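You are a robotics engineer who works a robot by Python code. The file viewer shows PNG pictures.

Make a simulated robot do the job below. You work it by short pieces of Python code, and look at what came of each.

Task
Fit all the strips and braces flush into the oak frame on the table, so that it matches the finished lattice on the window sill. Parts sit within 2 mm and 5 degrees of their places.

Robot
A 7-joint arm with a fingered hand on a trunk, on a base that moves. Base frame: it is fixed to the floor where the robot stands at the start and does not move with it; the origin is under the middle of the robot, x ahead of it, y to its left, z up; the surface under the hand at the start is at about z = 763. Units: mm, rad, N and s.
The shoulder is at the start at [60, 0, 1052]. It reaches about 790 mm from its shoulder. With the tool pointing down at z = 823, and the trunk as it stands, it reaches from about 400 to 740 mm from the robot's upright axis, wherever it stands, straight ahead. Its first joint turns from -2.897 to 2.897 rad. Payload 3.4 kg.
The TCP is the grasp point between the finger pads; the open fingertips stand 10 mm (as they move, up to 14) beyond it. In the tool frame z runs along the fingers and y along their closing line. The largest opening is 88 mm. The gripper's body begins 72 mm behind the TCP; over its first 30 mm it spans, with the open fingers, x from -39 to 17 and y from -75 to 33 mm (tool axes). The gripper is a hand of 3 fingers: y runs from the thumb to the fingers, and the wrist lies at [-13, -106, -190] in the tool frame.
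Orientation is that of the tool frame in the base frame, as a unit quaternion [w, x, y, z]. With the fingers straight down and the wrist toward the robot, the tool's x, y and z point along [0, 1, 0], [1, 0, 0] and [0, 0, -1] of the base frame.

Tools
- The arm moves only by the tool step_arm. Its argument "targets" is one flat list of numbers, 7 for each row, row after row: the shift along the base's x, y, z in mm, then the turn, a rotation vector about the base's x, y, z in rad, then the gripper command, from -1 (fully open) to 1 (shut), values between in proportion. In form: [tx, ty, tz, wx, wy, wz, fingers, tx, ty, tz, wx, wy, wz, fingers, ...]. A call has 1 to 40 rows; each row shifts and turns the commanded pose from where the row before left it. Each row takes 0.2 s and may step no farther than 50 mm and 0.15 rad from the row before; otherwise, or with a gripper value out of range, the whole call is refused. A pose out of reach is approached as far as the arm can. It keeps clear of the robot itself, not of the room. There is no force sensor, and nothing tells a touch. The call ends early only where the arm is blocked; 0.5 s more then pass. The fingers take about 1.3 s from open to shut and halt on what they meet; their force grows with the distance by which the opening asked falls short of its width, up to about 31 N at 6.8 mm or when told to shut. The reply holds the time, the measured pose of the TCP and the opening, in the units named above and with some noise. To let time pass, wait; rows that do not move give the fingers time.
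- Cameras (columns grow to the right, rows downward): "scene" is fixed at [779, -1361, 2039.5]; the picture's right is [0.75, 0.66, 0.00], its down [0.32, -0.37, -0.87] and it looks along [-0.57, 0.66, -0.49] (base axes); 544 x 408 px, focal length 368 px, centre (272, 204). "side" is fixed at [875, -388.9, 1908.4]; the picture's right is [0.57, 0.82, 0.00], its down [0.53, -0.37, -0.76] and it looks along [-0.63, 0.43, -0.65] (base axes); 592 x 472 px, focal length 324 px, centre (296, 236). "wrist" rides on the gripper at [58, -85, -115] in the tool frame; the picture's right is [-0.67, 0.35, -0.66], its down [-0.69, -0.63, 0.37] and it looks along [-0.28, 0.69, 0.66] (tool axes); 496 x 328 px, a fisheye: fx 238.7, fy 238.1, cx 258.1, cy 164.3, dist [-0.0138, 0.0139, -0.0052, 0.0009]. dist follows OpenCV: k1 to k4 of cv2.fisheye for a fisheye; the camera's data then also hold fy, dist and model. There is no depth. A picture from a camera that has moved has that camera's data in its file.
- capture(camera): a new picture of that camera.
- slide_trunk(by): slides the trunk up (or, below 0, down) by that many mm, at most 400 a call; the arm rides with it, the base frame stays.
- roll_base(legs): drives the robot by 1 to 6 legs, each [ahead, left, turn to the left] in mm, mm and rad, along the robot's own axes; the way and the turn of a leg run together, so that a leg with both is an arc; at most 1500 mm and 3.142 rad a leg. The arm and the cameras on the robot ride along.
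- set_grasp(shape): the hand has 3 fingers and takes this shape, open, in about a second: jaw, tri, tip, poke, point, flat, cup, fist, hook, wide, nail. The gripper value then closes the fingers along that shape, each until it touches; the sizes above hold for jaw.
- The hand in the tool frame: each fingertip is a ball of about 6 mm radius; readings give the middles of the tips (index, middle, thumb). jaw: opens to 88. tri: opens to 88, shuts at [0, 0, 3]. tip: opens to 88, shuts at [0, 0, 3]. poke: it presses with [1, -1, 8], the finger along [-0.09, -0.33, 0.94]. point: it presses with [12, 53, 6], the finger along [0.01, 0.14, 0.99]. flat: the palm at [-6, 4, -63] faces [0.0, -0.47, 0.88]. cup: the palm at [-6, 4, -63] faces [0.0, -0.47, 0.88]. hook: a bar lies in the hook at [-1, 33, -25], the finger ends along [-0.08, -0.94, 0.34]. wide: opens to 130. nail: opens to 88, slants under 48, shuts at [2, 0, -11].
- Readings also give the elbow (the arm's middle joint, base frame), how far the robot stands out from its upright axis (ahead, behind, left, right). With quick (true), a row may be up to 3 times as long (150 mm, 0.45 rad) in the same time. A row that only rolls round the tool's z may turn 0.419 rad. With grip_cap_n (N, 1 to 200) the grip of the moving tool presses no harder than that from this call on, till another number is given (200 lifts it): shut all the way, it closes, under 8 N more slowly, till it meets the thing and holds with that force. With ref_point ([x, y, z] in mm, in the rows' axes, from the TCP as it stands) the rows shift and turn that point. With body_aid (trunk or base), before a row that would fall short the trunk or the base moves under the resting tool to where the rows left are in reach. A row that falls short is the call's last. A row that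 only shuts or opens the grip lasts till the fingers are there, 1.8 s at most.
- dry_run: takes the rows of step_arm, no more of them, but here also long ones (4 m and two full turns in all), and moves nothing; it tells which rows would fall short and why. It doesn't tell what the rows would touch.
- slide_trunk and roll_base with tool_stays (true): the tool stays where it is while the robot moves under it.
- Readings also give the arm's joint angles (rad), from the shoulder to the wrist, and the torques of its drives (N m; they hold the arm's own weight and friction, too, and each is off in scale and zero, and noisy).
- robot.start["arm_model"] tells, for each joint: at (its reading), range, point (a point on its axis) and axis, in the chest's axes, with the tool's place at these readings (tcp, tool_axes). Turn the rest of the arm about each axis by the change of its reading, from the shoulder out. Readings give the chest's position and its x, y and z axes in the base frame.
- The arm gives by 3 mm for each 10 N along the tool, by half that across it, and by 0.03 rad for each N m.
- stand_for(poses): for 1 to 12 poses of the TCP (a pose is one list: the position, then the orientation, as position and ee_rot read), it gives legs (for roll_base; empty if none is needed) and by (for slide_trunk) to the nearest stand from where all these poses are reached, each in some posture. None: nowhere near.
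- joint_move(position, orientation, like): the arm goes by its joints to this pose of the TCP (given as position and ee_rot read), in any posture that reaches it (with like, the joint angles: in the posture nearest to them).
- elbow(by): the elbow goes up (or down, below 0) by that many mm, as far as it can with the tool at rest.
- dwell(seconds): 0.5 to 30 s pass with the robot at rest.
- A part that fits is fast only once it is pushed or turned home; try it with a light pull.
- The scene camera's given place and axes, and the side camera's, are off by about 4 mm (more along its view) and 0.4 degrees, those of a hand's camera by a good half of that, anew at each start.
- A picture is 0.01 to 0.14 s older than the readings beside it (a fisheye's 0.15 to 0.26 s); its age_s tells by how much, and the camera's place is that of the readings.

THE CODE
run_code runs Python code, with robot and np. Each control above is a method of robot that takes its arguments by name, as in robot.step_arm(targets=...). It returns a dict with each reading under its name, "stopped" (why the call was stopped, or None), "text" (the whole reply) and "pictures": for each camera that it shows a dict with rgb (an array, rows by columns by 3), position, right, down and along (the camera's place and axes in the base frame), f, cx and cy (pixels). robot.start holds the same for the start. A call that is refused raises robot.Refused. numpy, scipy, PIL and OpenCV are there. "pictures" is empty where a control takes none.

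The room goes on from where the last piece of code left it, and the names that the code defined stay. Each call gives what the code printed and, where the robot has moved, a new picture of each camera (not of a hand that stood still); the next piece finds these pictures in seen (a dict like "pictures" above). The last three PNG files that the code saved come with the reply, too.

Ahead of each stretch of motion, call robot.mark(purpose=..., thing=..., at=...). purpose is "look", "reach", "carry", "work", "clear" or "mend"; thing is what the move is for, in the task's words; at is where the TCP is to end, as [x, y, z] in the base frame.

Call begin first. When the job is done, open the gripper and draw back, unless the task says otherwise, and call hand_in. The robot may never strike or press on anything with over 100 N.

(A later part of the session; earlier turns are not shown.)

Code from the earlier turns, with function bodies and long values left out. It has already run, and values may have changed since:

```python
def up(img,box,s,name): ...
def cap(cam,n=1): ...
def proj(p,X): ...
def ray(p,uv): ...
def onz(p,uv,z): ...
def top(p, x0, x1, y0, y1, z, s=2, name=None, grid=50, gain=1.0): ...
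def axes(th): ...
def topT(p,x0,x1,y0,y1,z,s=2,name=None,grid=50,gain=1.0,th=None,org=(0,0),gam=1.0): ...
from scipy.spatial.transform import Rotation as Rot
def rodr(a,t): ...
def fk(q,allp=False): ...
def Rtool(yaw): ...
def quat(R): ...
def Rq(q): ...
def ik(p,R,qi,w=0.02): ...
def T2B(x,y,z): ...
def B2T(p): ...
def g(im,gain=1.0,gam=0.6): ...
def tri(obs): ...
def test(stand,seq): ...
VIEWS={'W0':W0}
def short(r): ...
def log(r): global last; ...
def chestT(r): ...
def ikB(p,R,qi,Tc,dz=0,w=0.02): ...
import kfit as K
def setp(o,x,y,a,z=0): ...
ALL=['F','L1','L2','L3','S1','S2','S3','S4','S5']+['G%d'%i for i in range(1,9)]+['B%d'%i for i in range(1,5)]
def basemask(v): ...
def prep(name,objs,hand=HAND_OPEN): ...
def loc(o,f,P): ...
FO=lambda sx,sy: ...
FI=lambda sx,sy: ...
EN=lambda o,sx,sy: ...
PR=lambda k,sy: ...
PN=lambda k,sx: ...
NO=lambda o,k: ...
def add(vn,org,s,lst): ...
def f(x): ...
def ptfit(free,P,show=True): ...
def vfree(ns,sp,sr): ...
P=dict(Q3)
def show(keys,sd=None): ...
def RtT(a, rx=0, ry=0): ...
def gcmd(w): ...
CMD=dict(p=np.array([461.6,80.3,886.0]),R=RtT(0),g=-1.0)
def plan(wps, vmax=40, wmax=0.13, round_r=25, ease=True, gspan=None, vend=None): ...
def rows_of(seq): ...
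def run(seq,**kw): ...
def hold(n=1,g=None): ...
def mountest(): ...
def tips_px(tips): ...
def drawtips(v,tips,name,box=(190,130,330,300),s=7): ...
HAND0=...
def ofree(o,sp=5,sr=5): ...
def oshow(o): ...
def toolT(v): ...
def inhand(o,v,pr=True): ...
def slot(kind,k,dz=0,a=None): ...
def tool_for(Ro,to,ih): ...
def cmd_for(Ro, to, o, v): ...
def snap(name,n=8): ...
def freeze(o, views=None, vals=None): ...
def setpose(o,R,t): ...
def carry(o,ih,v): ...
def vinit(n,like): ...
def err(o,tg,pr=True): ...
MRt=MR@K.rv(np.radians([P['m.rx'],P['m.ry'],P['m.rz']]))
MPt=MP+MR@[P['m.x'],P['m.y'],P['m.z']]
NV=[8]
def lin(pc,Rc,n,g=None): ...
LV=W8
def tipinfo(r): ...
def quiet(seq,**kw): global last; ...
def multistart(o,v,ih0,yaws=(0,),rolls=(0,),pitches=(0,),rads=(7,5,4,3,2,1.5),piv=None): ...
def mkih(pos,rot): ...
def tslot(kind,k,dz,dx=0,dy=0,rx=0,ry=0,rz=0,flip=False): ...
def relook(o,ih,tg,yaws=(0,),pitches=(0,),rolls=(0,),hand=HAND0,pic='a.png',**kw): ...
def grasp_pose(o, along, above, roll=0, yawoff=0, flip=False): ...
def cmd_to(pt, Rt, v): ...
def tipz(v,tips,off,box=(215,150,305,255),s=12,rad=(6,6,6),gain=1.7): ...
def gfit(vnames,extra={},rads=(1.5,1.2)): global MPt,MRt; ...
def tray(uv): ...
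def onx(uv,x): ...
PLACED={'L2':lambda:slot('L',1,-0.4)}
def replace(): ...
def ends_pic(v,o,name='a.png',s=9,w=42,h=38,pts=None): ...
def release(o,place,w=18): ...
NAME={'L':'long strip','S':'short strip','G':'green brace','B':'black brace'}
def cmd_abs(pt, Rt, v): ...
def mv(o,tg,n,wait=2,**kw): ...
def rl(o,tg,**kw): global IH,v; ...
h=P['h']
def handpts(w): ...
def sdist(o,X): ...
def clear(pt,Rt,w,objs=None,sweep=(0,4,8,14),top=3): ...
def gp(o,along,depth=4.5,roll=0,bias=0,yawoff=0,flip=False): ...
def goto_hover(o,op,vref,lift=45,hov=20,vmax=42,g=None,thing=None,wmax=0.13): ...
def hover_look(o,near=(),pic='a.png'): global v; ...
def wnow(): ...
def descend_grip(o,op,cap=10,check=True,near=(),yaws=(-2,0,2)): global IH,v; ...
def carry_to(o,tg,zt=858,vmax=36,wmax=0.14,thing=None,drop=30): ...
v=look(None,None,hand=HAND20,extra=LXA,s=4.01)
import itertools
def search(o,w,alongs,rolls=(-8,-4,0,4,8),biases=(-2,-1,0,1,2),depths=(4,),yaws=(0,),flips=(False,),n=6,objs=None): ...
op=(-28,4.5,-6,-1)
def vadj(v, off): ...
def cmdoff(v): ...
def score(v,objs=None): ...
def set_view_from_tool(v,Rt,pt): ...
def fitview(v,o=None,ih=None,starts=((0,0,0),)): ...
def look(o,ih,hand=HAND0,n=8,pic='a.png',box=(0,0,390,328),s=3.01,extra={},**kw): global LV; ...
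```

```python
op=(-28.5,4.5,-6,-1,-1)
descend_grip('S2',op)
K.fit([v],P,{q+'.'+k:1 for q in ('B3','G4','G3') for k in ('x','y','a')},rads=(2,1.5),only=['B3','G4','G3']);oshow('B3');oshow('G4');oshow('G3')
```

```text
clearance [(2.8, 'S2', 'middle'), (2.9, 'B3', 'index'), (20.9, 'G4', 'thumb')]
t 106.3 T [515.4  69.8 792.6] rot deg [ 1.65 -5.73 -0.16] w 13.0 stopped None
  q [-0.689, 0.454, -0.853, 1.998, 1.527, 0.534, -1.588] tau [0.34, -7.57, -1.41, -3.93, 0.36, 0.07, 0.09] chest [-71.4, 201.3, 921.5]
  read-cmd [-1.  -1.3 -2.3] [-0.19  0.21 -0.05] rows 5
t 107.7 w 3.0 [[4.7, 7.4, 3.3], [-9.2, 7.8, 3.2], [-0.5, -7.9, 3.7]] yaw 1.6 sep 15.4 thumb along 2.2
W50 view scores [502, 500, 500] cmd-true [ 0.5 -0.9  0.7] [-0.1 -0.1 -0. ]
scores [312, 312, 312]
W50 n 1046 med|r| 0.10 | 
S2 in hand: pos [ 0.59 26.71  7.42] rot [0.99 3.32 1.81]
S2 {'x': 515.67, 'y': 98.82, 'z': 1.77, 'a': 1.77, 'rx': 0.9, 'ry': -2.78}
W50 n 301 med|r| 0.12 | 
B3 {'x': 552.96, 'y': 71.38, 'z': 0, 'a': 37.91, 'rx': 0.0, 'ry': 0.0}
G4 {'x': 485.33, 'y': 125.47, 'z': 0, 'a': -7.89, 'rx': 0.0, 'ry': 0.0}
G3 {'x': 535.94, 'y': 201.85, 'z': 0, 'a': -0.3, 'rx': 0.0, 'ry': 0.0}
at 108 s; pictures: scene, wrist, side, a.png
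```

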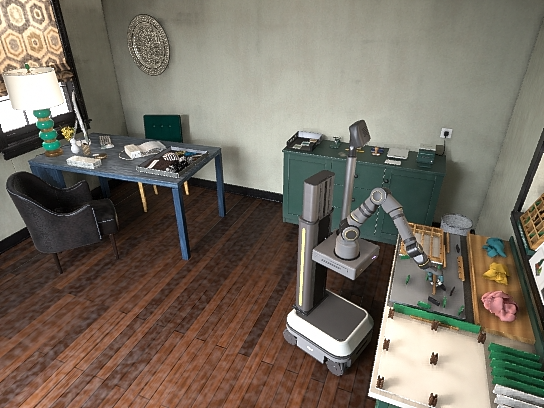

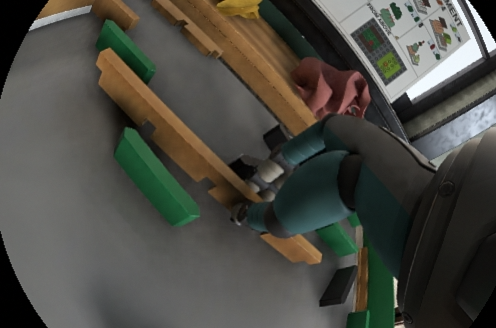

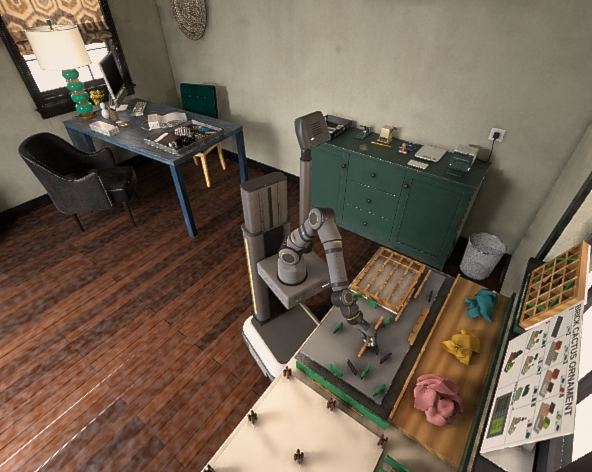

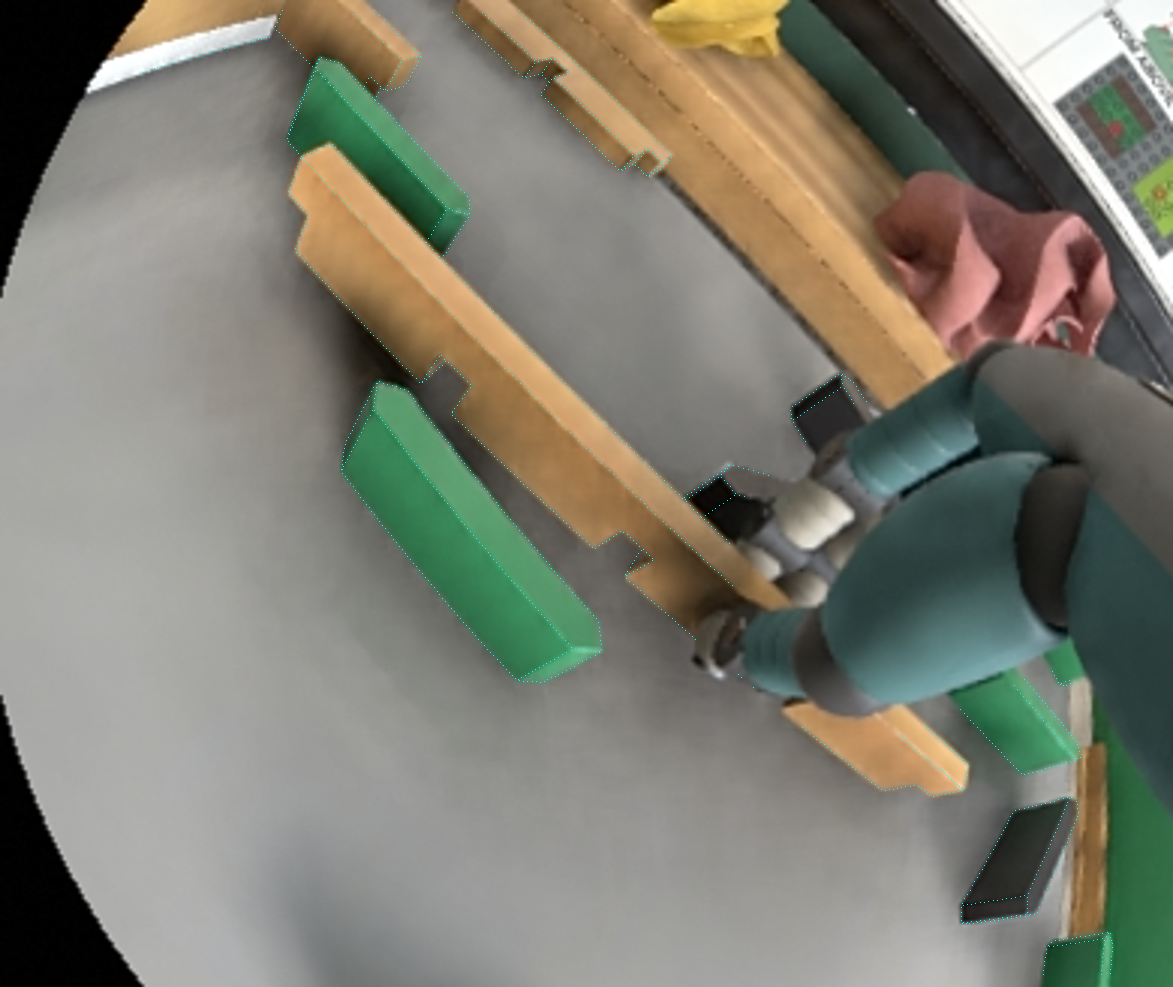

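```python
def insert_short(o,k):
    tg=slot('S',k);T=lambda dz,**kw:tslot('S',k,dz,dx=-0.3,**kw)
    d,e,ends=rl(o,tg,yaws=(-3,0,3),pitches=(0,-2))
    for it in range(3):
        if d[2]<h+4 and abs(ends[0][1])<1.0 and max(abs(ends[0][0]),abs(ends[1][0]))<3: break
        mv(o,T(h+1.5),3 if it==0 else 2);d,e,ends=rl(o,tg,yaws=(-2,0,2))
    else: return False
    for it in range(3):
        mv(o,T(12.3),3 if it==0 else 2);d,e,ends=rl(o,tg,yaws=(-2,0,2))
        if d[2]>16: return False
        if max(abs(ends[0][0]+.3),abs(ends[1][0]+.3))<1.2: break
    else: return False
    mv(o,T(-1.5),5);d,e,ends=rl(o,tg,pitches=(-1.5,0,1.5),pic='a.png')
    return max(ends[0][2],ends[1][2])<1.5
carry_to('S2',slot('S',1,h+8))
ok=insert_short('S2',1);print(ok)
```

```text
t 112.5 T [465.7 474.3 829.9] rot deg [ 3.09 -2.88 89.  ] w 2.2 stopped None
  q [-1.08, 0.59, -0.534, 1.527, 1.117, 1.105, -1.773] tau [0.87, -9.68, -0.93, -4.72, 0.46, 0.24, 0.13] chest [-71.5, 201.8, 921.9]
  read-cmd [-0.5 -0.3 -1.3] [ 0.25 -0.03 -0.04] rows 19
t 112.5 w 2.2 [[6.3, 7.4, 2.9], [-9.2, 7.8, 3.2], [1.1, -8.0, 3.5]] yaw 1.5 sep 15.5 thumb along 3.0
W51 view scores [1105, 1105, 1103] cmd-true [0.1 1.5 1.3] [-0.  -0.   0.1]
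scores [313, 313, 313, 313, 60, 52]
W51 n 2001 med|r| 0.18 | 
S2 in hand: pos [ 0.87 27.51  7.32] rot [1.4  2.65 1.27]
S2 err [-2.12  0.35 28.73] rot [ 0.37 -0.79 -0.59] bottom ends + [-0.77  0.48 29.4 ] - [-2.87  0.5  28.07]
t 113.6 T [467.1 476.8 824.7] rot deg [ 1.72 -2.82 89.7 ] w 2.2 stopped None
  q [-1.089, 0.604, -0.532, 1.513, 1.103, 1.096, -1.768] tau [0.55, -9.96, -1.09, -4.54, 0.46, 0.17, 0.07] chest [-71.5, 201.8, 921.9]
  read-cmd [ 0.6  0.2 -1. ] [-0.1  -0.17  0.02] rows 5
W52 view scores [1136, 1133, 1130] cmd-true [-0.1  1.3 -0.2] [ 0.1 -0.   0.1]
scores [310, 310, 310]
W52 n 2057 med|r| 0.18 | 
S2 in hand: pos [ 0.85 27.54  7.34] rot [1.38 2.62 1.26]
S2 err [-0.04 -0.11 24.56] rot [-0.02  0.11 -0.03] bottom ends + [-0.02 -0.12 24.51] - [-0.14 -0.12 24.6 ]
t 114.8 T [466.7 476.7 812.3] rot deg [ 1.69 -2.65 89.7 ] w 2.2 stopped None
  q [-1.079, 0.621, -0.517, 1.527, 1.121, 1.077, -1.796] tau [1.25, -9.88, -0.86, -4.47, 0.52, 0.2, 0.07] chest [-71.5, 201.8, 921.9]
  read-cmd [ 0.2  0.4 -1.1] [-0.31 -0.07 -0.01] rows 5
W53 view scores [1245, 1243, 1239] cmd-true [ 0.   1.  -0.1] [0.3 0.  0.1]
scores [266, 266, 266]
W53 n 2127 med|r| 0.18 | 
S2 in hand: pos [ 0.96 27.74  7.23] rot [1.25 2.69 1.09]
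S2 err [ 0.07  0.29 12.03] rot [-0.15  0.31 -0.16] bottom ends + [ 0.25  0.23 11.76] - [-0.34  0.23 12.31]
t 116.3 T [467.2 477.6 800.5] rot deg [ 2.25 -2.74 89.58] w 2.2 stopped None
  q [-1.063, 0.642, -0.497, 1.536, 1.145, 1.061, -1.831] tau [1.47, -8.44, -1.31, -3.58, 0.15, -0.25, 0.03] chest [-71.8, 201.6, 921.9]
  read-cmd [0.5 1.5 0.7] [-0.12 -0.07 -0.28] rows 7
W54 view scores [1316, 1316, 1312] cmd-true [-0.3  0.5 -0.9] [0.2 0.1 0.2]
scores [206, 202, 201]
W54 n 2122 med|r| 0.17 | 
S2 in hand: pos [-0.36 27.42  8.9 ] rot [1.91 0.96 1.7 ]
S2 err [-1.17 -0.54  0.94] rot [ 0.55 -1.91  0.47] bottom ends + [-1.32 -0.34  1.92] - [ 0.41 -0.32 -0.02]
False
at 116 s; pictures: scene, wrist, side, a.png
```

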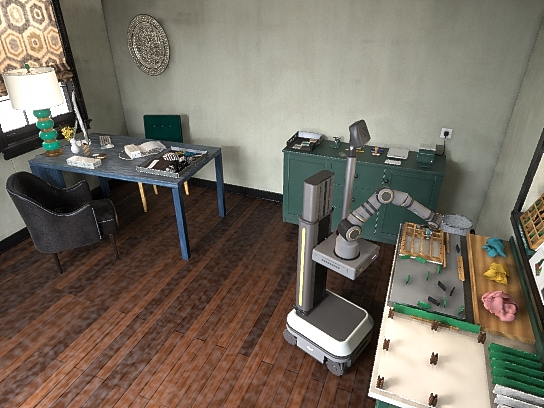

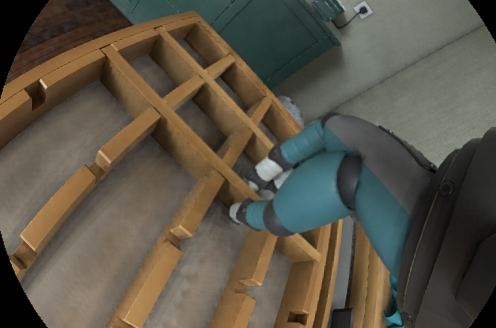

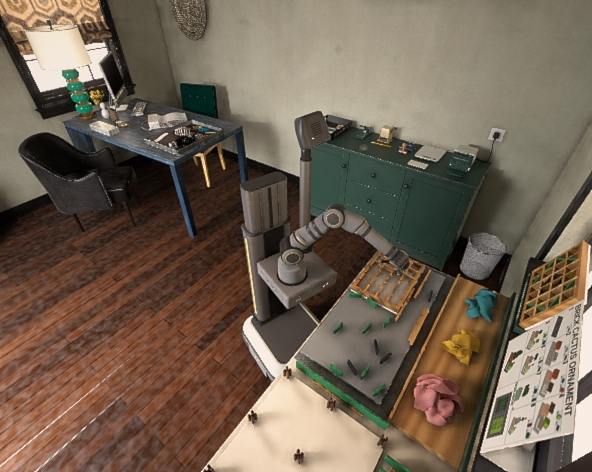

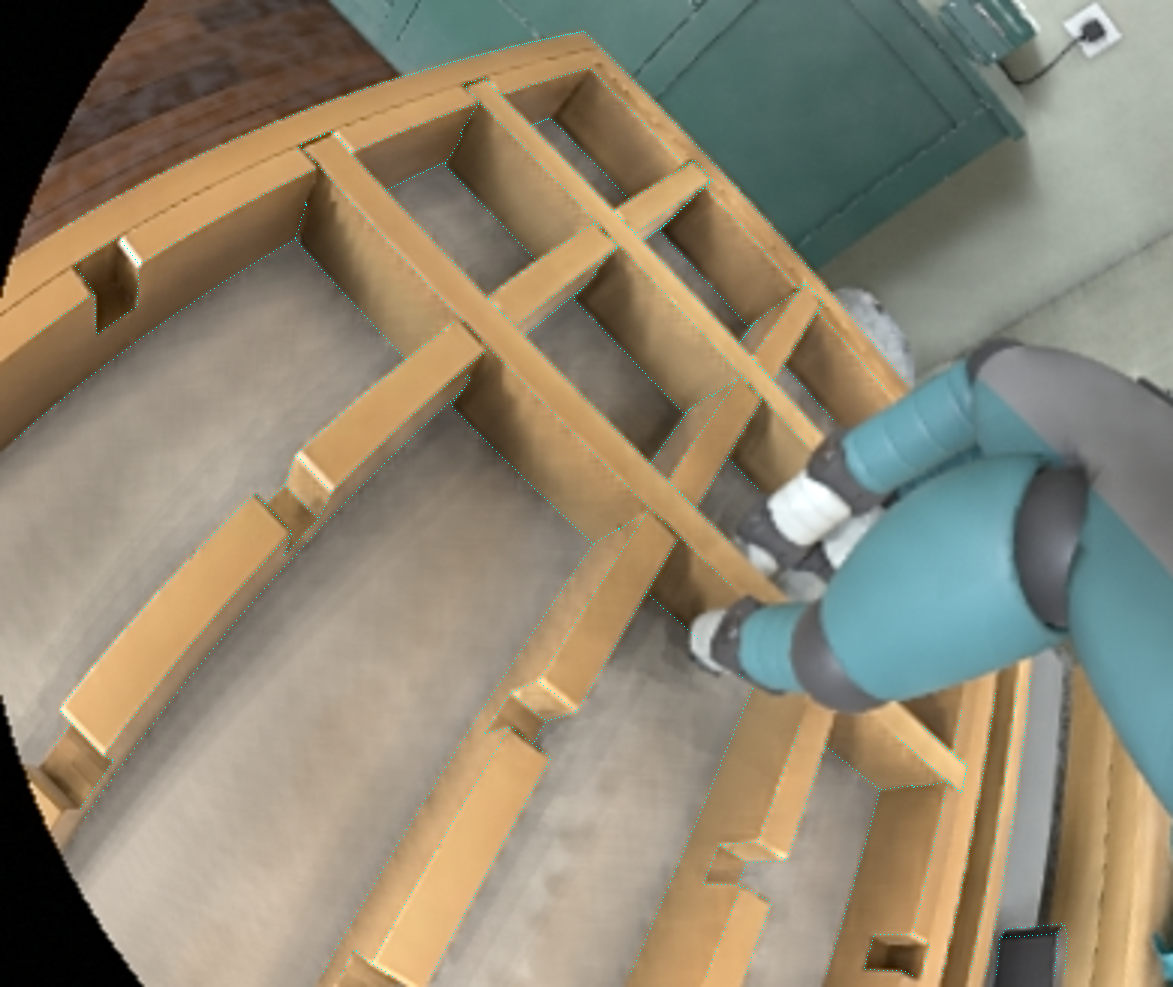

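```python
def seatcheck(o,tg,pic=None):
    ex={o+'.x':(P[o+'.x'],0.3),o+'.y':(P[o+'.y'],0.3),o+'.z':(P[o+'.z'],2),o+'.rx':(0,1),o+'.ry':(0,1),o+'.a':(P[o+'.a'],0.3)}
    K.fit([LV],P,ex,rads=(2.5,1.8,1.2),only=[o],verbose=False);r=err(o,tg);replace();return r
def rel_short(o,k,w=14):
    release(o,lambda:tslot('S',k,-0.2,-0.25,0),w)
rel_short('S2',1)
op=(-19,4,12,1,0)
goto_hover('S4',op,VIEWS['W49'],lift=42,hov=22)
hover_look('S4',('B1','S3'),pic='a.png');print(wnow(),clear(*gp('S4',*op),wnow()))
```

```text
t 117.5 w 11.8 [[5.9, 12.2, 3.5], [-9.2, 13.3, 4.2], [0.7, -15.1, 3.6]] yaw 4.2 sep 27.6 thumb along 4.4
t 121.3 T [579.8 461.1 820.7] rot deg [-3.91 11.21  0.97] w 15.2 stopped None
  q [-1.265, 1.065, -1.031, 0.946, 0.775, 1.058, 0.175] tau [1.04, -11.91, -2.86, -3.09, 0.07, -0.3, 0.0] chest [-70.5, 203.2, 920.5]
  read-cmd [ 0.1 -0.2 -0.7] [-0.16  0.04  0.08] rows 18
t 121.3 w 15.2 [[4.5, 13.3, 4.1], [-9.2, 13.3, 4.2], [-0.4, -13.1, 2.2]] yaw -0.0 sep 26.4 thumb along 1.9
W55 view scores [1088, 1087, 395] cmd-true [ 0.8 -0.4 -0.6] [ 0.2 -0.2 -0.2]
W55 n 1384 med|r| 0.13 | 
S4 {'x': 577.68, 'y': 479.88, 'z': 0, 'a': 0.93, 'rx': 0.0, 'ry': 0.15}
B1 {'x': 629.96, 'y': 438.08, 'z': 0, 'a': 10.82, 'rx': 0.0, 'ry': 0.0}
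S3 {'x': 559.35, 'y': 325.7, 'z': 0, 'a': 1.77, 'rx': 0.0, 'ry': 0}
14.399999999999999 [(1.7, 'S4', 'thumb'), (3.3, 'F', 'thumb'), (13.4, 'B1', 'index')]
at 121 s; pictures: scene, wrist, side, a.png
```

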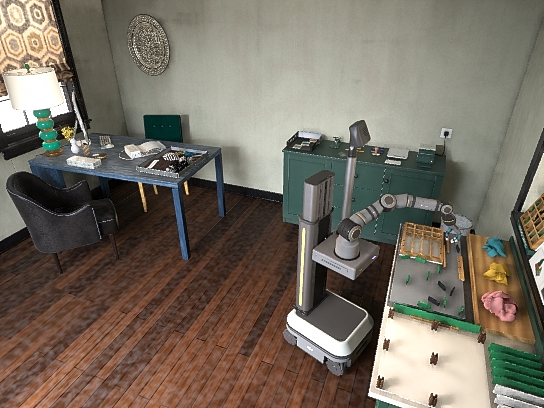

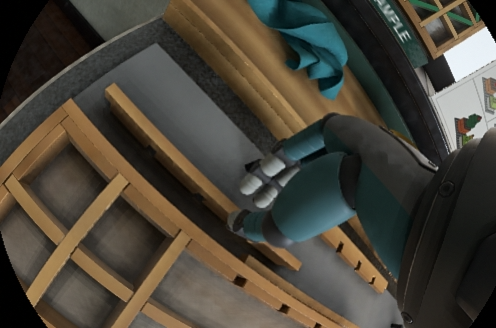

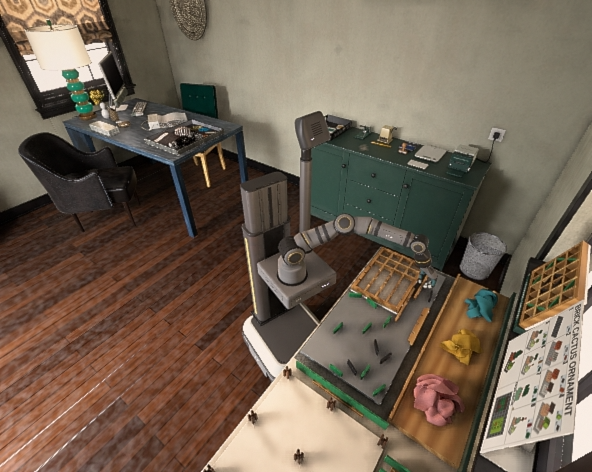

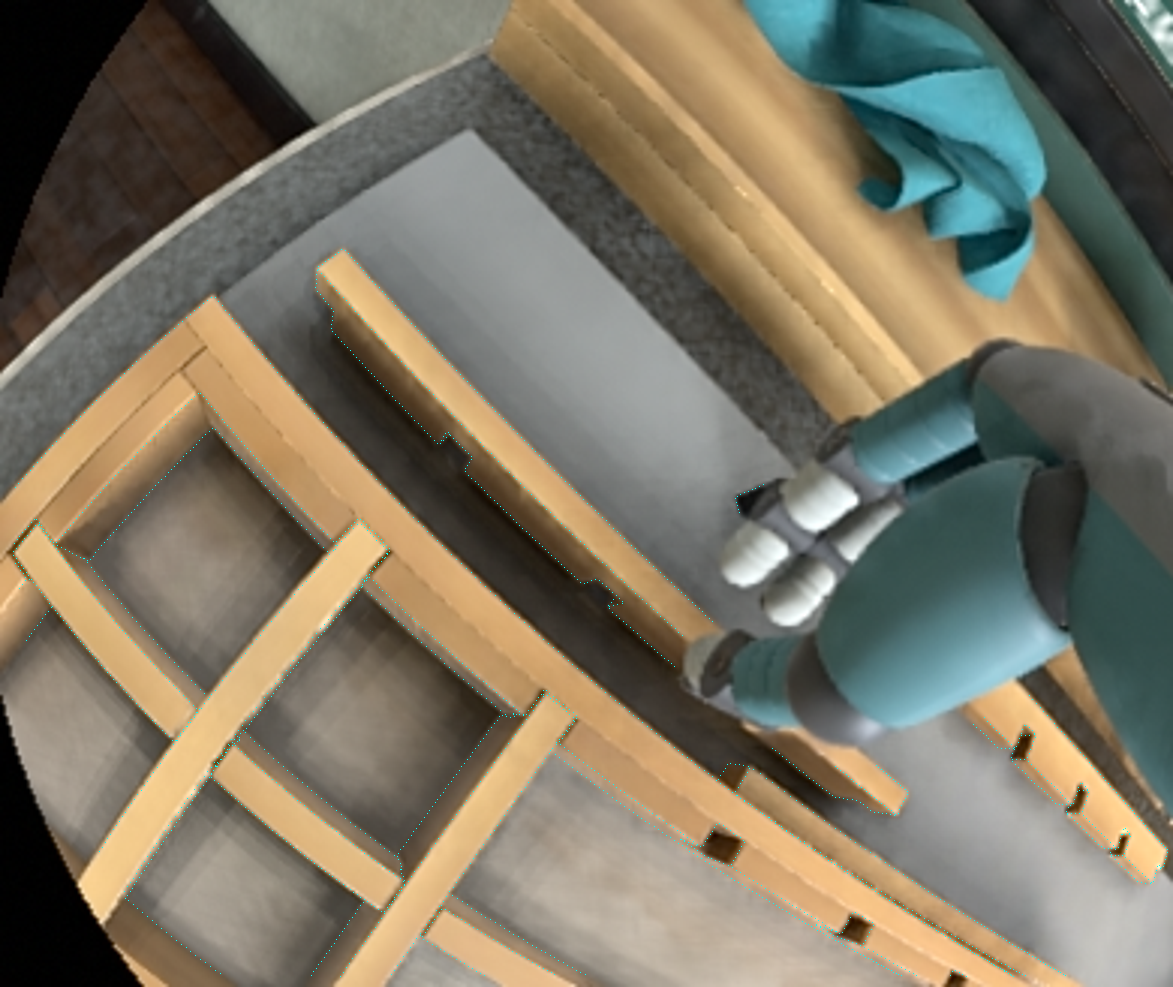

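```python
seatcheck('S2',slot('S',1));seatcheck('S1',slot('S',2))
op=(-19,5,12,0.5,-1)
pt,Rt=gp('S4',*op);print('clearance',clear(pt,Rt,wnow()))
pc,Rc=cmd_to(pt,Rt,LV)
seq=plan([(pc+[0,0,14],Rc,None),(pc,Rc,None)],vmax=10,round_r=5);r=run(seq)
r=quiet(hold(1,1.0)+hold(2,1.0),grip_cap_n=10)
IH=mkih([0,19,6],[0,0,1])
v,IH=relook('S4',IH,None,yaws=(-2,2),rolls=(-8,-2,4));oshow('S4')
```

```text
S2 err [-0.54 -0.21 -0.25] rot [ 0.36 -0.17  0.02] bottom ends + [-0.52 -0.07  0.39] - [-0.43 -0.07 -0.9 ]
S1 err [-0.15 -0.12  0.16] rot [-0.19 -1.12  0.11] bottom ends + [ 0.08 -0.19 -0.17] - [ 0.45 -0.19  0.51]
clearance [(2.2, 'S4', 'thumb'), (2.5, 'F', 'thumb'), (13.1, 'B1', 'index')]
t 122.7 T [580.7 460.9 794.5] rot deg [-3.34 11.22 -0.33] w 15.2 stopped None
  q [-1.297, 1.105, -1.052, 1.014, 0.836, 0.995, 0.166] tau [0.78, -11.71, -3.22, -2.87, 0.03, -0.31, 0.07] chest [-72.3, 201.9, 922.0]
  read-cmd [1.5 0.4 0.2] [-0.02 -0.03 -0.12] rows 5
t 124.0 w 5.2 [[4.0, 7.3, 3.1], [-10.6, 7.5, 3.0], [0.4, -9.2, 2.2]] yaw 0.8 sep 16.5 thumb along 3.9
W56 view scores [758, 757, 757] cmd-true [-0.1 -0.2  0.4] [-0.1 -0.1 -0. ]
scores [273, 273, 273, 273, 273, 273]
W56 n 1416 med|r| 0.14 | 
S4 in hand: pos [ 0.1  19.08  6.08] rot [-0.46  1.16 -0.07]
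S4 {'x': 580.79, 'y': 479.69, 'z': 0.11, 'a': -0.22, 'rx': -0.11, 'ry': 12.97}
at 124 s; pictures: scene, wrist, side, a.png
```

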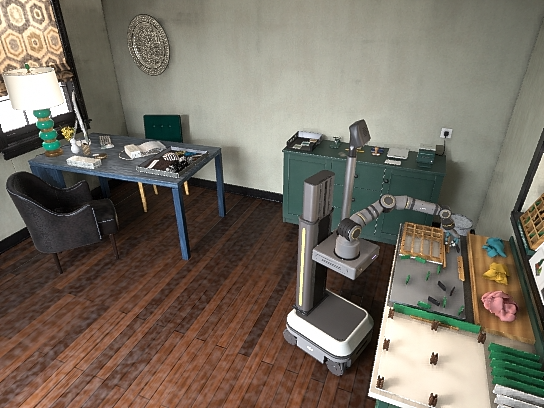

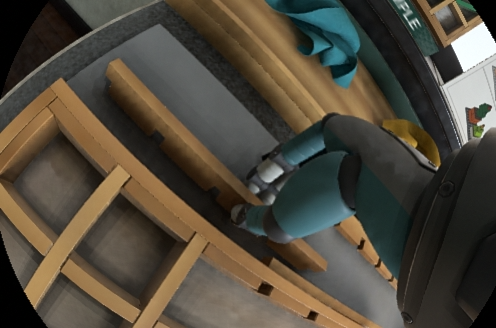

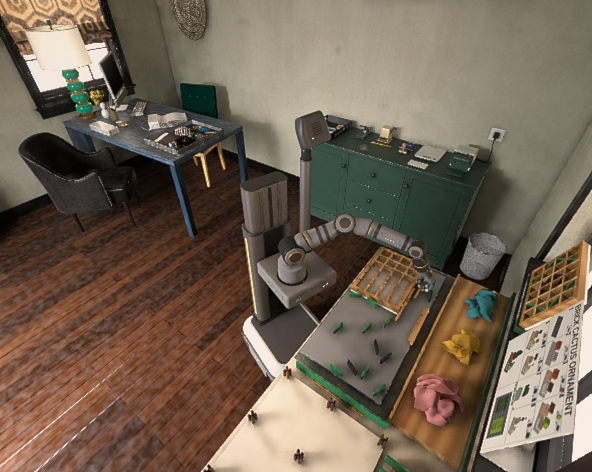

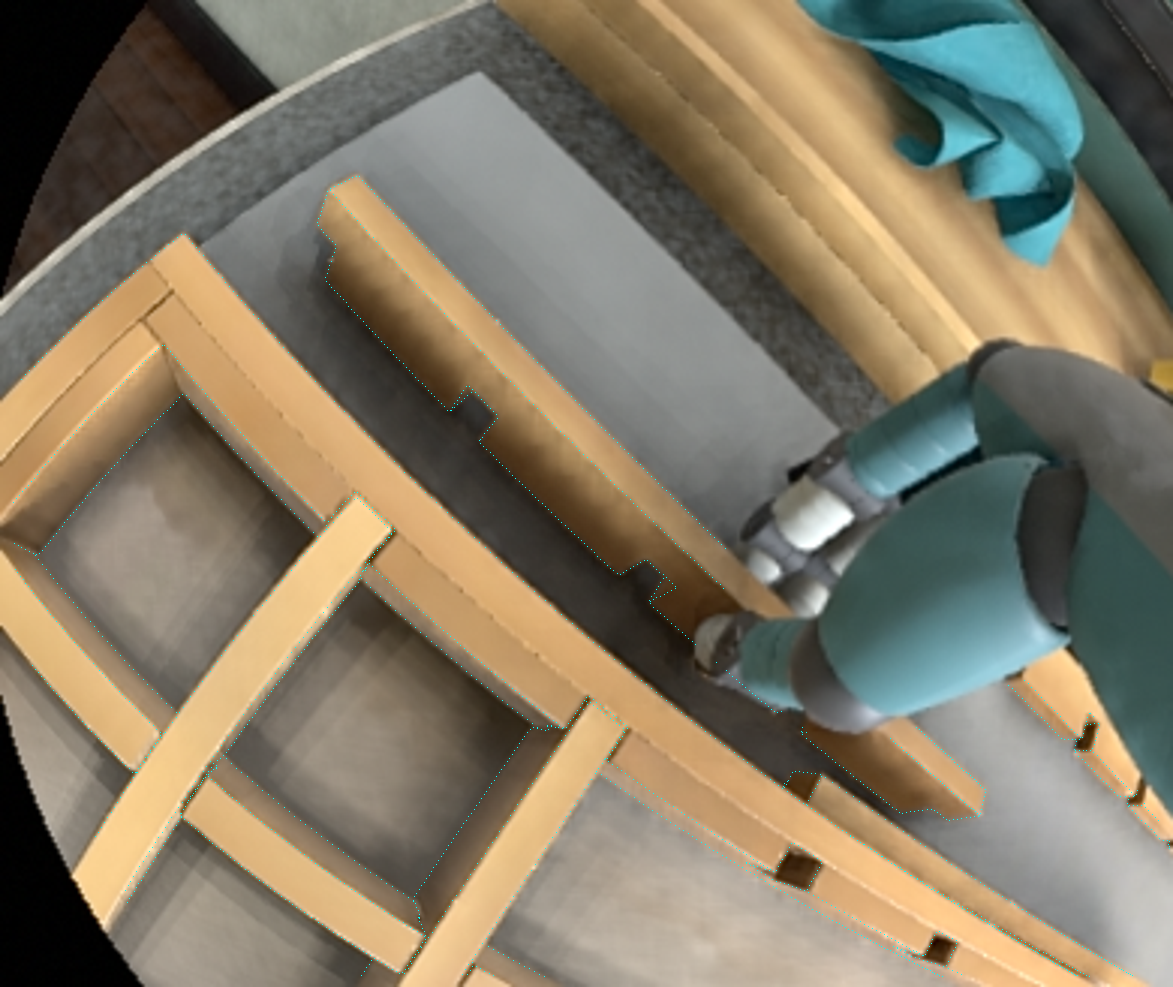

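```python
def insert_short(o,k):
    tg=slot('S',k);T=lambda dz,**kw:tslot('S',k,dz,dx=-0.3,**kw)
    d,e,ends=rl(o,tg,yaws=(-3,0,3),pitches=(0,-2))
    for it in range(3):
        if d[2]<h+4 and abs(ends[0][1])<1.0 and max(abs(ends[0][0]),abs(ends[1][0]))<3: break
        mv(o,T(h+1.5),3 if it==0 else 2);d,e,ends=rl(o,tg,yaws=(-2,0,2))
    else: return False
    for it in range(3):
        mv(o,T(12.3),3 if it==0 else 2);d,e,ends=rl(o,tg,yaws=(-2,0,2))
        if d[2]>16: return False
        if max(abs(ends[0][0]+.3),abs(ends[1][0]+.3))<1.2: break
    else: return False
    mv(o,T(-1.5),5);d,e,ends=rl(o,tg)
    setpose(o,*T(0));K.fit([v],P,{o+'.x':.3,o+'.y':.3,o+'.z':3,o+'.rx':1.5,o+'.ry':1,o+'.a':.3},rads=(3,2,1.2),only=[o],verbose=False)
    d,e,ends=err(o,tg);K.overlay(v,P,'a.png',(0,0,390,328),3.01)
    return max(ends[0][2],ends[1][2])<1.5
carry_to('S4',slot('S',0,h+8),zt=852)
ok=insert_short('S4',0);print(ok)
```

```text
t 127.9 T [458.4 427.  830.6] rot deg [ 1.17  0.09 90.75] w 5.3 stopped None
  q [-1.035, 0.545, -0.567, 1.587, 1.045, 1.183, -1.824] tau [0.69, -8.81, -1.15, -4.66, 0.46, 0.3, 0.14] chest [-72.1, 200.7, 920.4]
  read-cmd [-0.1  0.7 -1.1] [-0.34  0.16 -0.19] rows 19
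t 127.9 w 5.3 [[4.8, 6.7, 3.1], [-10.6, 7.5, 3.0], [0.4, -9.2, 2.2]] yaw 3.0 sep 16.1 thumb along 4.1
W57 view scores [1234, 1233, 1231] cmd-true [-0.1  1.4  1. ] [ 0.3 -0.1  0.2]
scores [317, 317, 317, 317, 77, 76]
W57 n 2146 med|r| 0.16 | 
S4 in hand: pos [ 0.42 19.5   4.56] rot [-4.09  3.63  0.05]
S4 err [-1.07  0.42 27.37] rot [-3.56  2.68 -0.15] bottom ends + [-1.96 -1.11 21.08] - [-2.21 -0.71 33.79]
t 129.0 T [459.7 428.8 824.5] rot deg [ 5.99  1.95 90.71] w 6.0 stopped None
  q [-0.981, 0.593, -0.538, 1.548, 1.096, 1.246, -1.829] tau [0.89, -9.75, -0.69, -4.03, 0.53, 0.32, 0.03] chest [-72.0, 200.7, 920.4]
  read-cmd [ 1.2  1.4 -1.6] [ 0.1   0.05 -0.28] rows 5
W58 view scores [1181, 1175, 1173] cmd-true [-0.3  0.1  0.5] [0.3 0.3 0.3]
scores [191, 191, 61]
W58 n 1937 med|r| 0.17 | 
S4 in hand: pos [ 3.49 19.68  4.51] rot [-3.64 22.5   5.32]
S4 err [ 4.06 -0.01 23.55] rot [-0.16 18.72  5.76] bottom ends + [-12.96  -0.93  26.07] - [ 7.31  0.1  23.31]
Traceback (most recent call last):
  File "code72", line 19, in <module>
    ok=insert_short('S4',0);print(ok)
  File "code72", line 7, in insert_short
    mv(o,T(h+1.5),3 if it==0 else 2);d,e,ends=rl(o,tg,yaws=(-2,0,2))
    ~~^^^^^^^^^^^^^^^^^^^^^^^^^^^^^^
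  File "code58", line 3, in mv
    pc,Rc=cmd_for(*tg,o,LV);seq=lin(pc,Rc,n);return run(seq+[seq[-1]]*wait,**kw)
                                                    ~~~^^^^^^^^^^^^^^^^^^^^^^^^^
  File "code20", line 39, in run
    r=robot.step_arm(targets=rows_of(seq),**kw)
Refused: row 1 steps farther than a row can; nothing moved
at 129 s; pictures: scene, wrist, side
```

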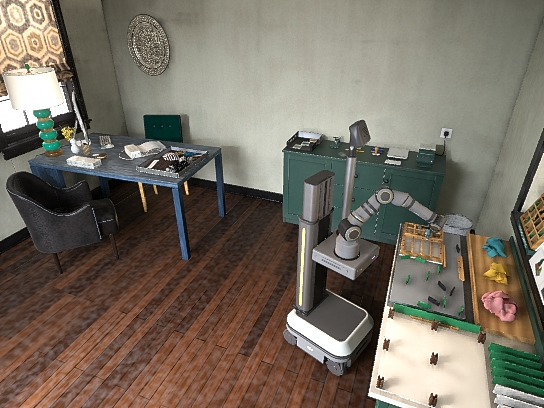

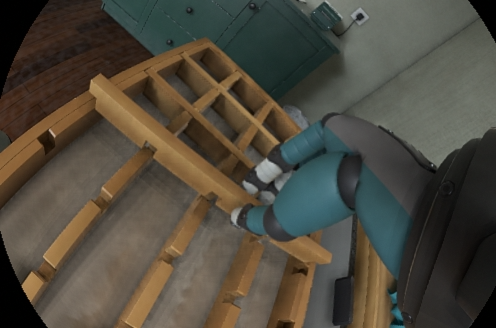

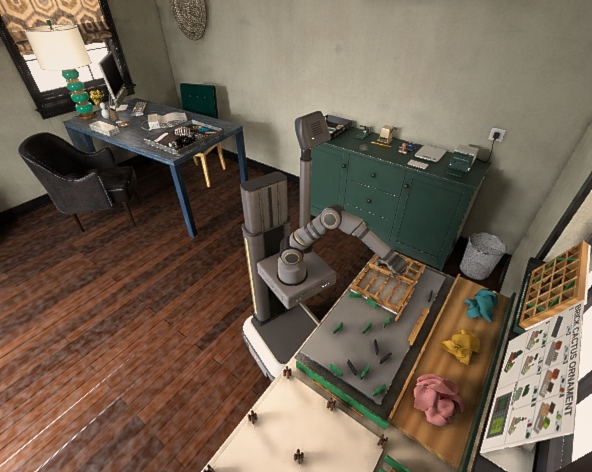

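```python
tipinfo(last)
K.overlay(v,P,'a.png',(60,40,360,300),4.5,objs=['S4'])
IH0=mkih([0.42,19.5,4.56],[-4.09,3.63,0.05])
multistart('S4',v,IH0,yaws=(-3,0,3,5,7),pitches=(0,2))
K.fit([v],P,{**vfree([v['name']],1,.2),**ofree('S4')},rads=(2,1.5,1.2));IH=inhand('S4',v);err('S4',slot('S',0))
K.overlay(v,P,'b.png',(60,40,360,300),4.5,objs=['S4']);
```

```text
t 129.0 w 6.0 [[4.8, 4.6, 3.3], [-10.6, 7.5, 3.0], [-1.1, -9.6, 2.1]] yaw 10.7 sep 15.0 thumb along 4.7
scores [275, 275, 275, 275, 275, 192, 192, 191, 60, 49]
W58 n 2094 med|r| 0.18 | 
S4 in hand: pos [-2.92 19.05  4.63] rot [-2.81 -0.61  5.66]
S4 err [-2.35 -0.61 23.23] rot [ 0.68 -4.39  5.39] bottom ends + [-10.36  -0.74  24.13] - [ 8.92  0.18 22.45]
at 129 s; pictures: a.png, b.png
```

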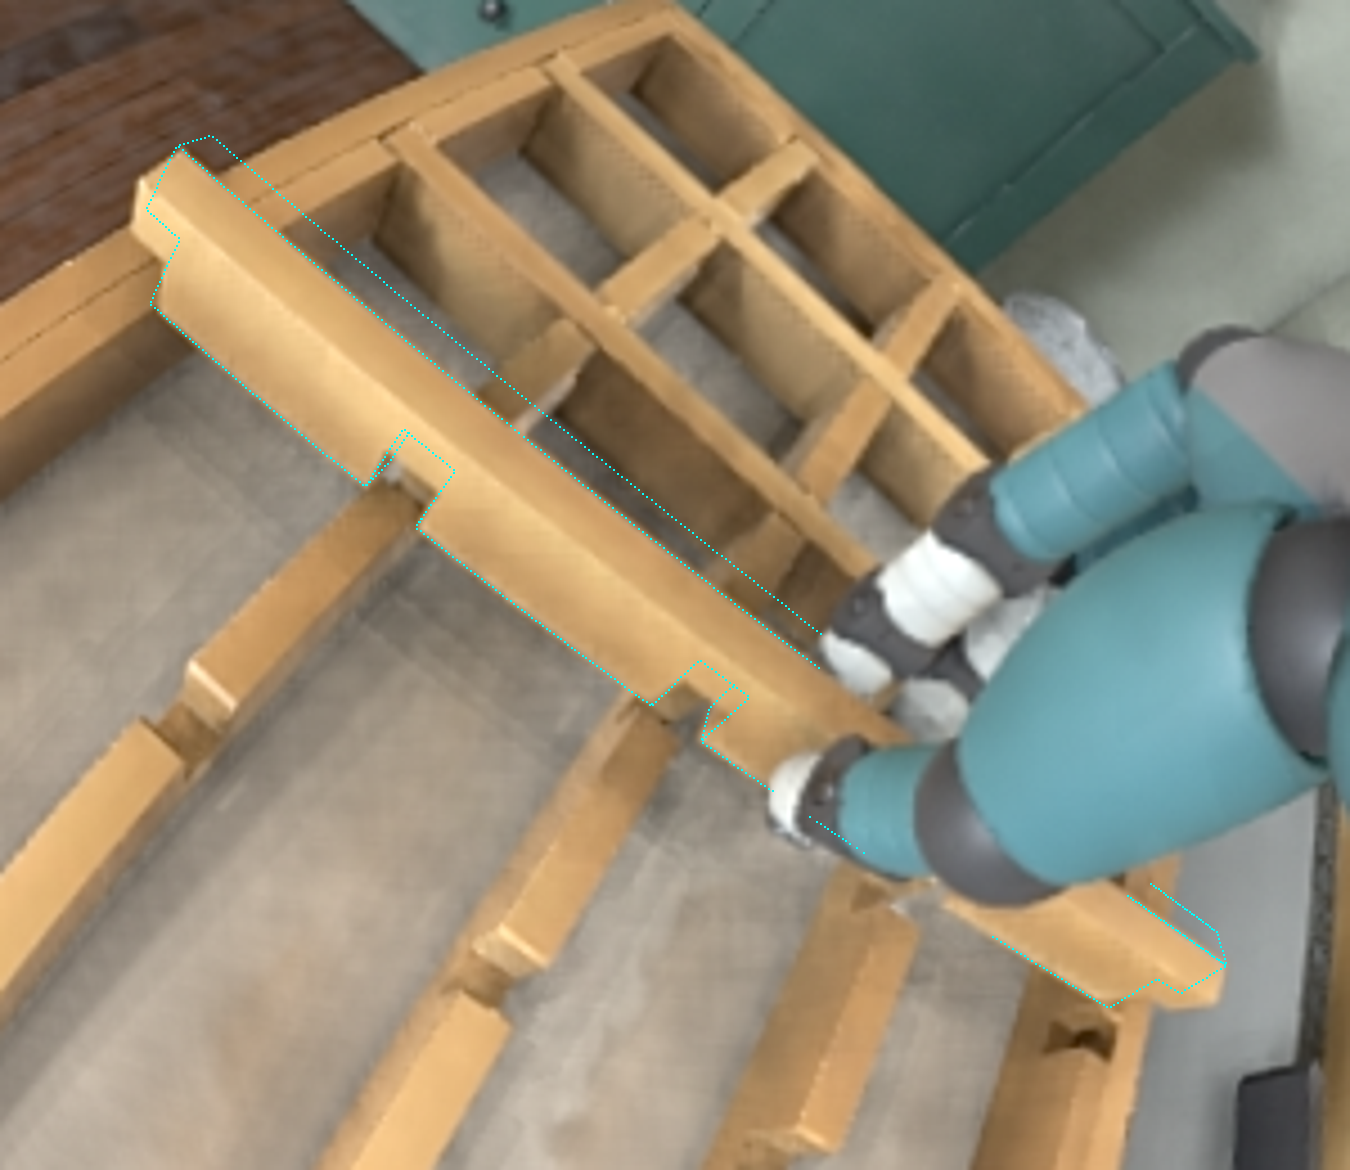

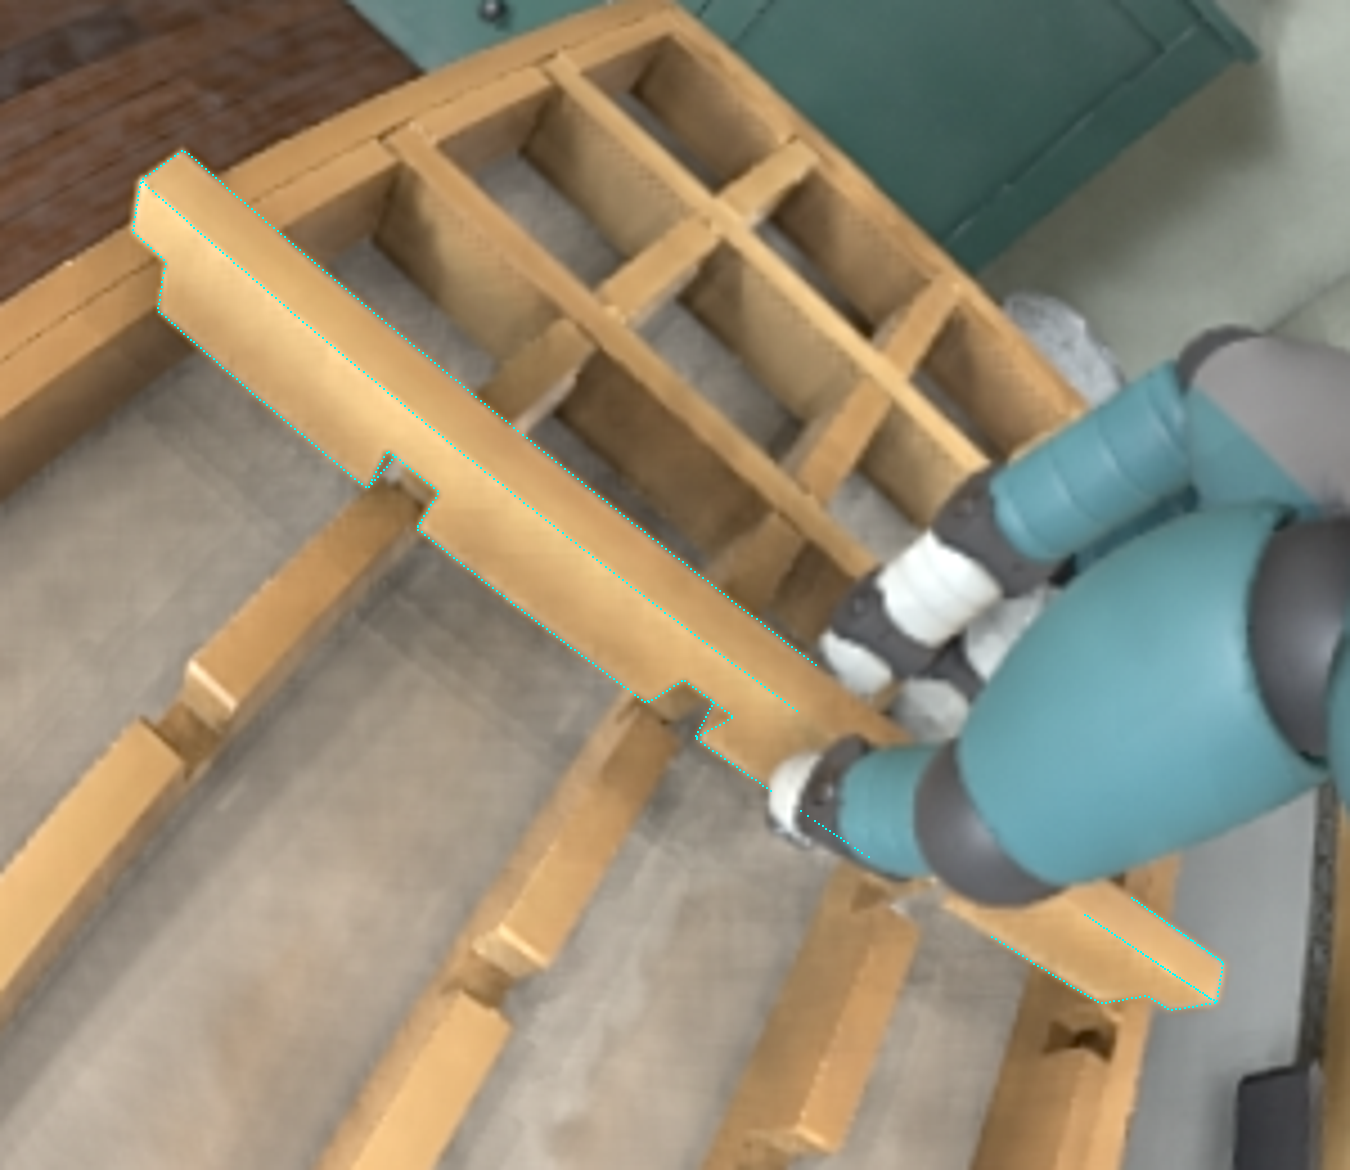

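```python
import inspect
names=[n for n,f in globals().items() if inspect.isfunction(f)]
import inspect
names=[(n,str(inspect.signature(f))) for n,f in globals().items() if inspect.isfunction(f)]
tg=slot('S',0)
d,e,ends=rl('S4',tg,yaws=(-4,-2,0,2,4),pic='a.png')
err('S4',tg)
```

```text
W59 view scores [1241, 1234, 1227] cmd-true [-0.3  0.1  0.5] [0.3 0.3 0.3]
scores [276, 275, 275, 191, 61]
W59 n 2105 med|r| 0.18 | 
S4 in hand: pos [-2.92 19.05  4.63] rot [-2.81 -0.59  5.65]
S4 err [-2.35 -0.61 23.23] rot [ 0.68 -4.37  5.39] bottom ends + [-10.37  -0.74  24.14] - [ 8.91  0.18 22.46]
S4 err [-2.35 -0.61 23.23] rot [ 0.68 -4.37  5.39] bottom ends + [-10.37  -0.74  24.14] - [ 8.91  0.18 22.46]
at 129 s; pictures: a.png
```

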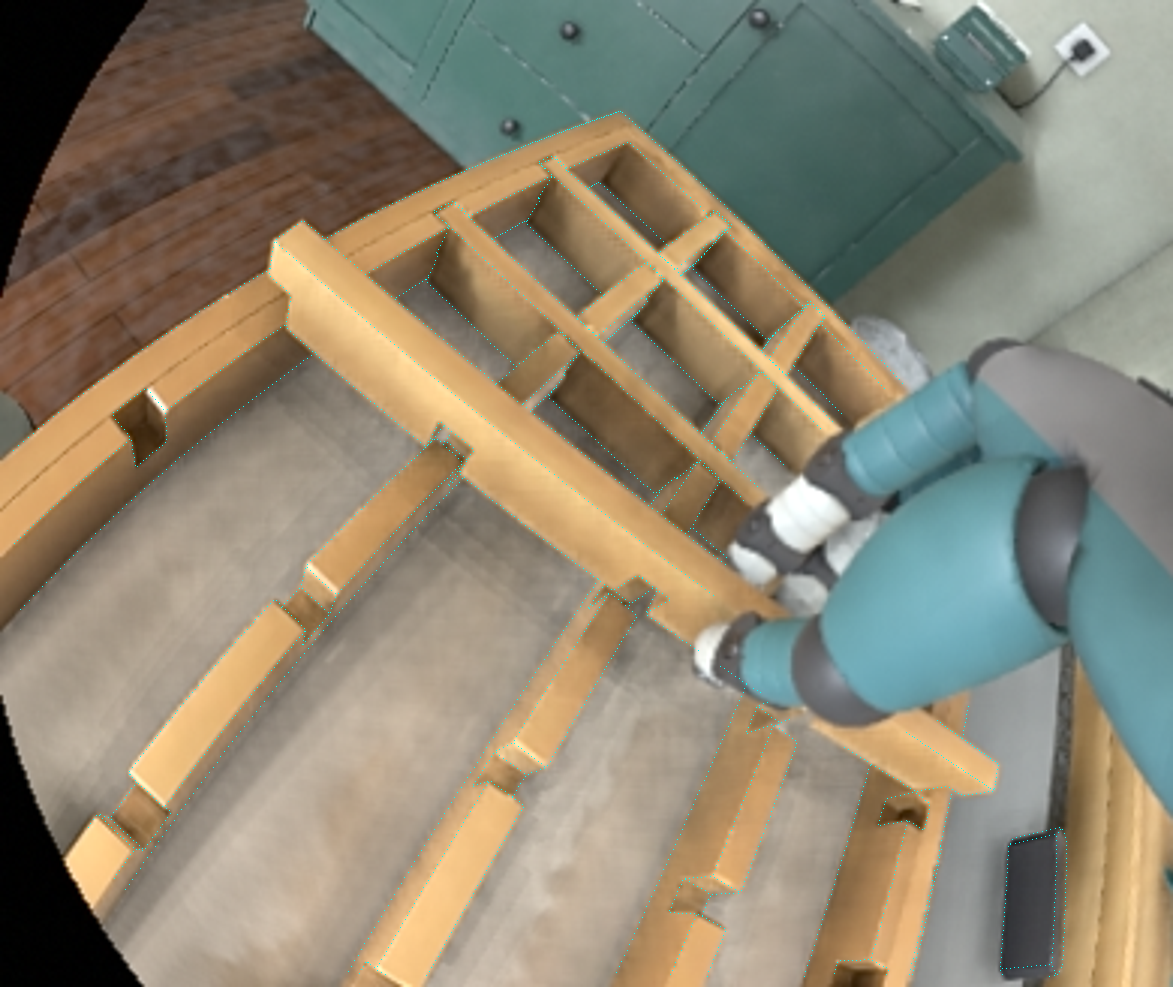

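```python
robot.mark(purpose='carry',thing=NAME['S'],at=[float(x) for x in T2B(CMD['p'][0],CMD['p'][1],CMD['p'][2]-24)])
r=mv('S4',tslot('S',0,h+1.5,dx=-0.3),4)
d,e,ends=rl('S4',tg,yaws=(-6,-3,0,3,6),pic='a.png')
```

```text
t 130.3 T [459.1 426.6 825.7] rot deg [ 1.46  3.3  85.41] w 6.1 stopped None
  q [-1.049, 0.553, -0.574, 1.587, 1.038, 1.155, -1.717] tau [0.77, -9.69, -1.23, -4.18, 0.38, 0.14, 0.11] chest [-72.1, 200.7, 920.4]
  read-cmd [ 0.9 -0.7 -0.2] [ 0.12  0.19 -0.13] rows 6
W60 view scores [1290, 1289, 1285] cmd-true [-0.2  0.8  0.2] [-0.3 -0.3 -0.2]
scores [299, 299, 299, 50, 45]
W60 n 2179 med|r| 0.18 | 
S4 in hand: pos [-2.19 19.08  5.79] rot [-1.64  1.02  4.62]
S4 err [-0.47  0.02 24.59] rot [ 1.81  0.95 -0.45] bottom ends + [ 0.    0.65 27.83] - [-1.65  0.76 21.38]
at 130 s; pictures: scene, wrist, side, a.png
```

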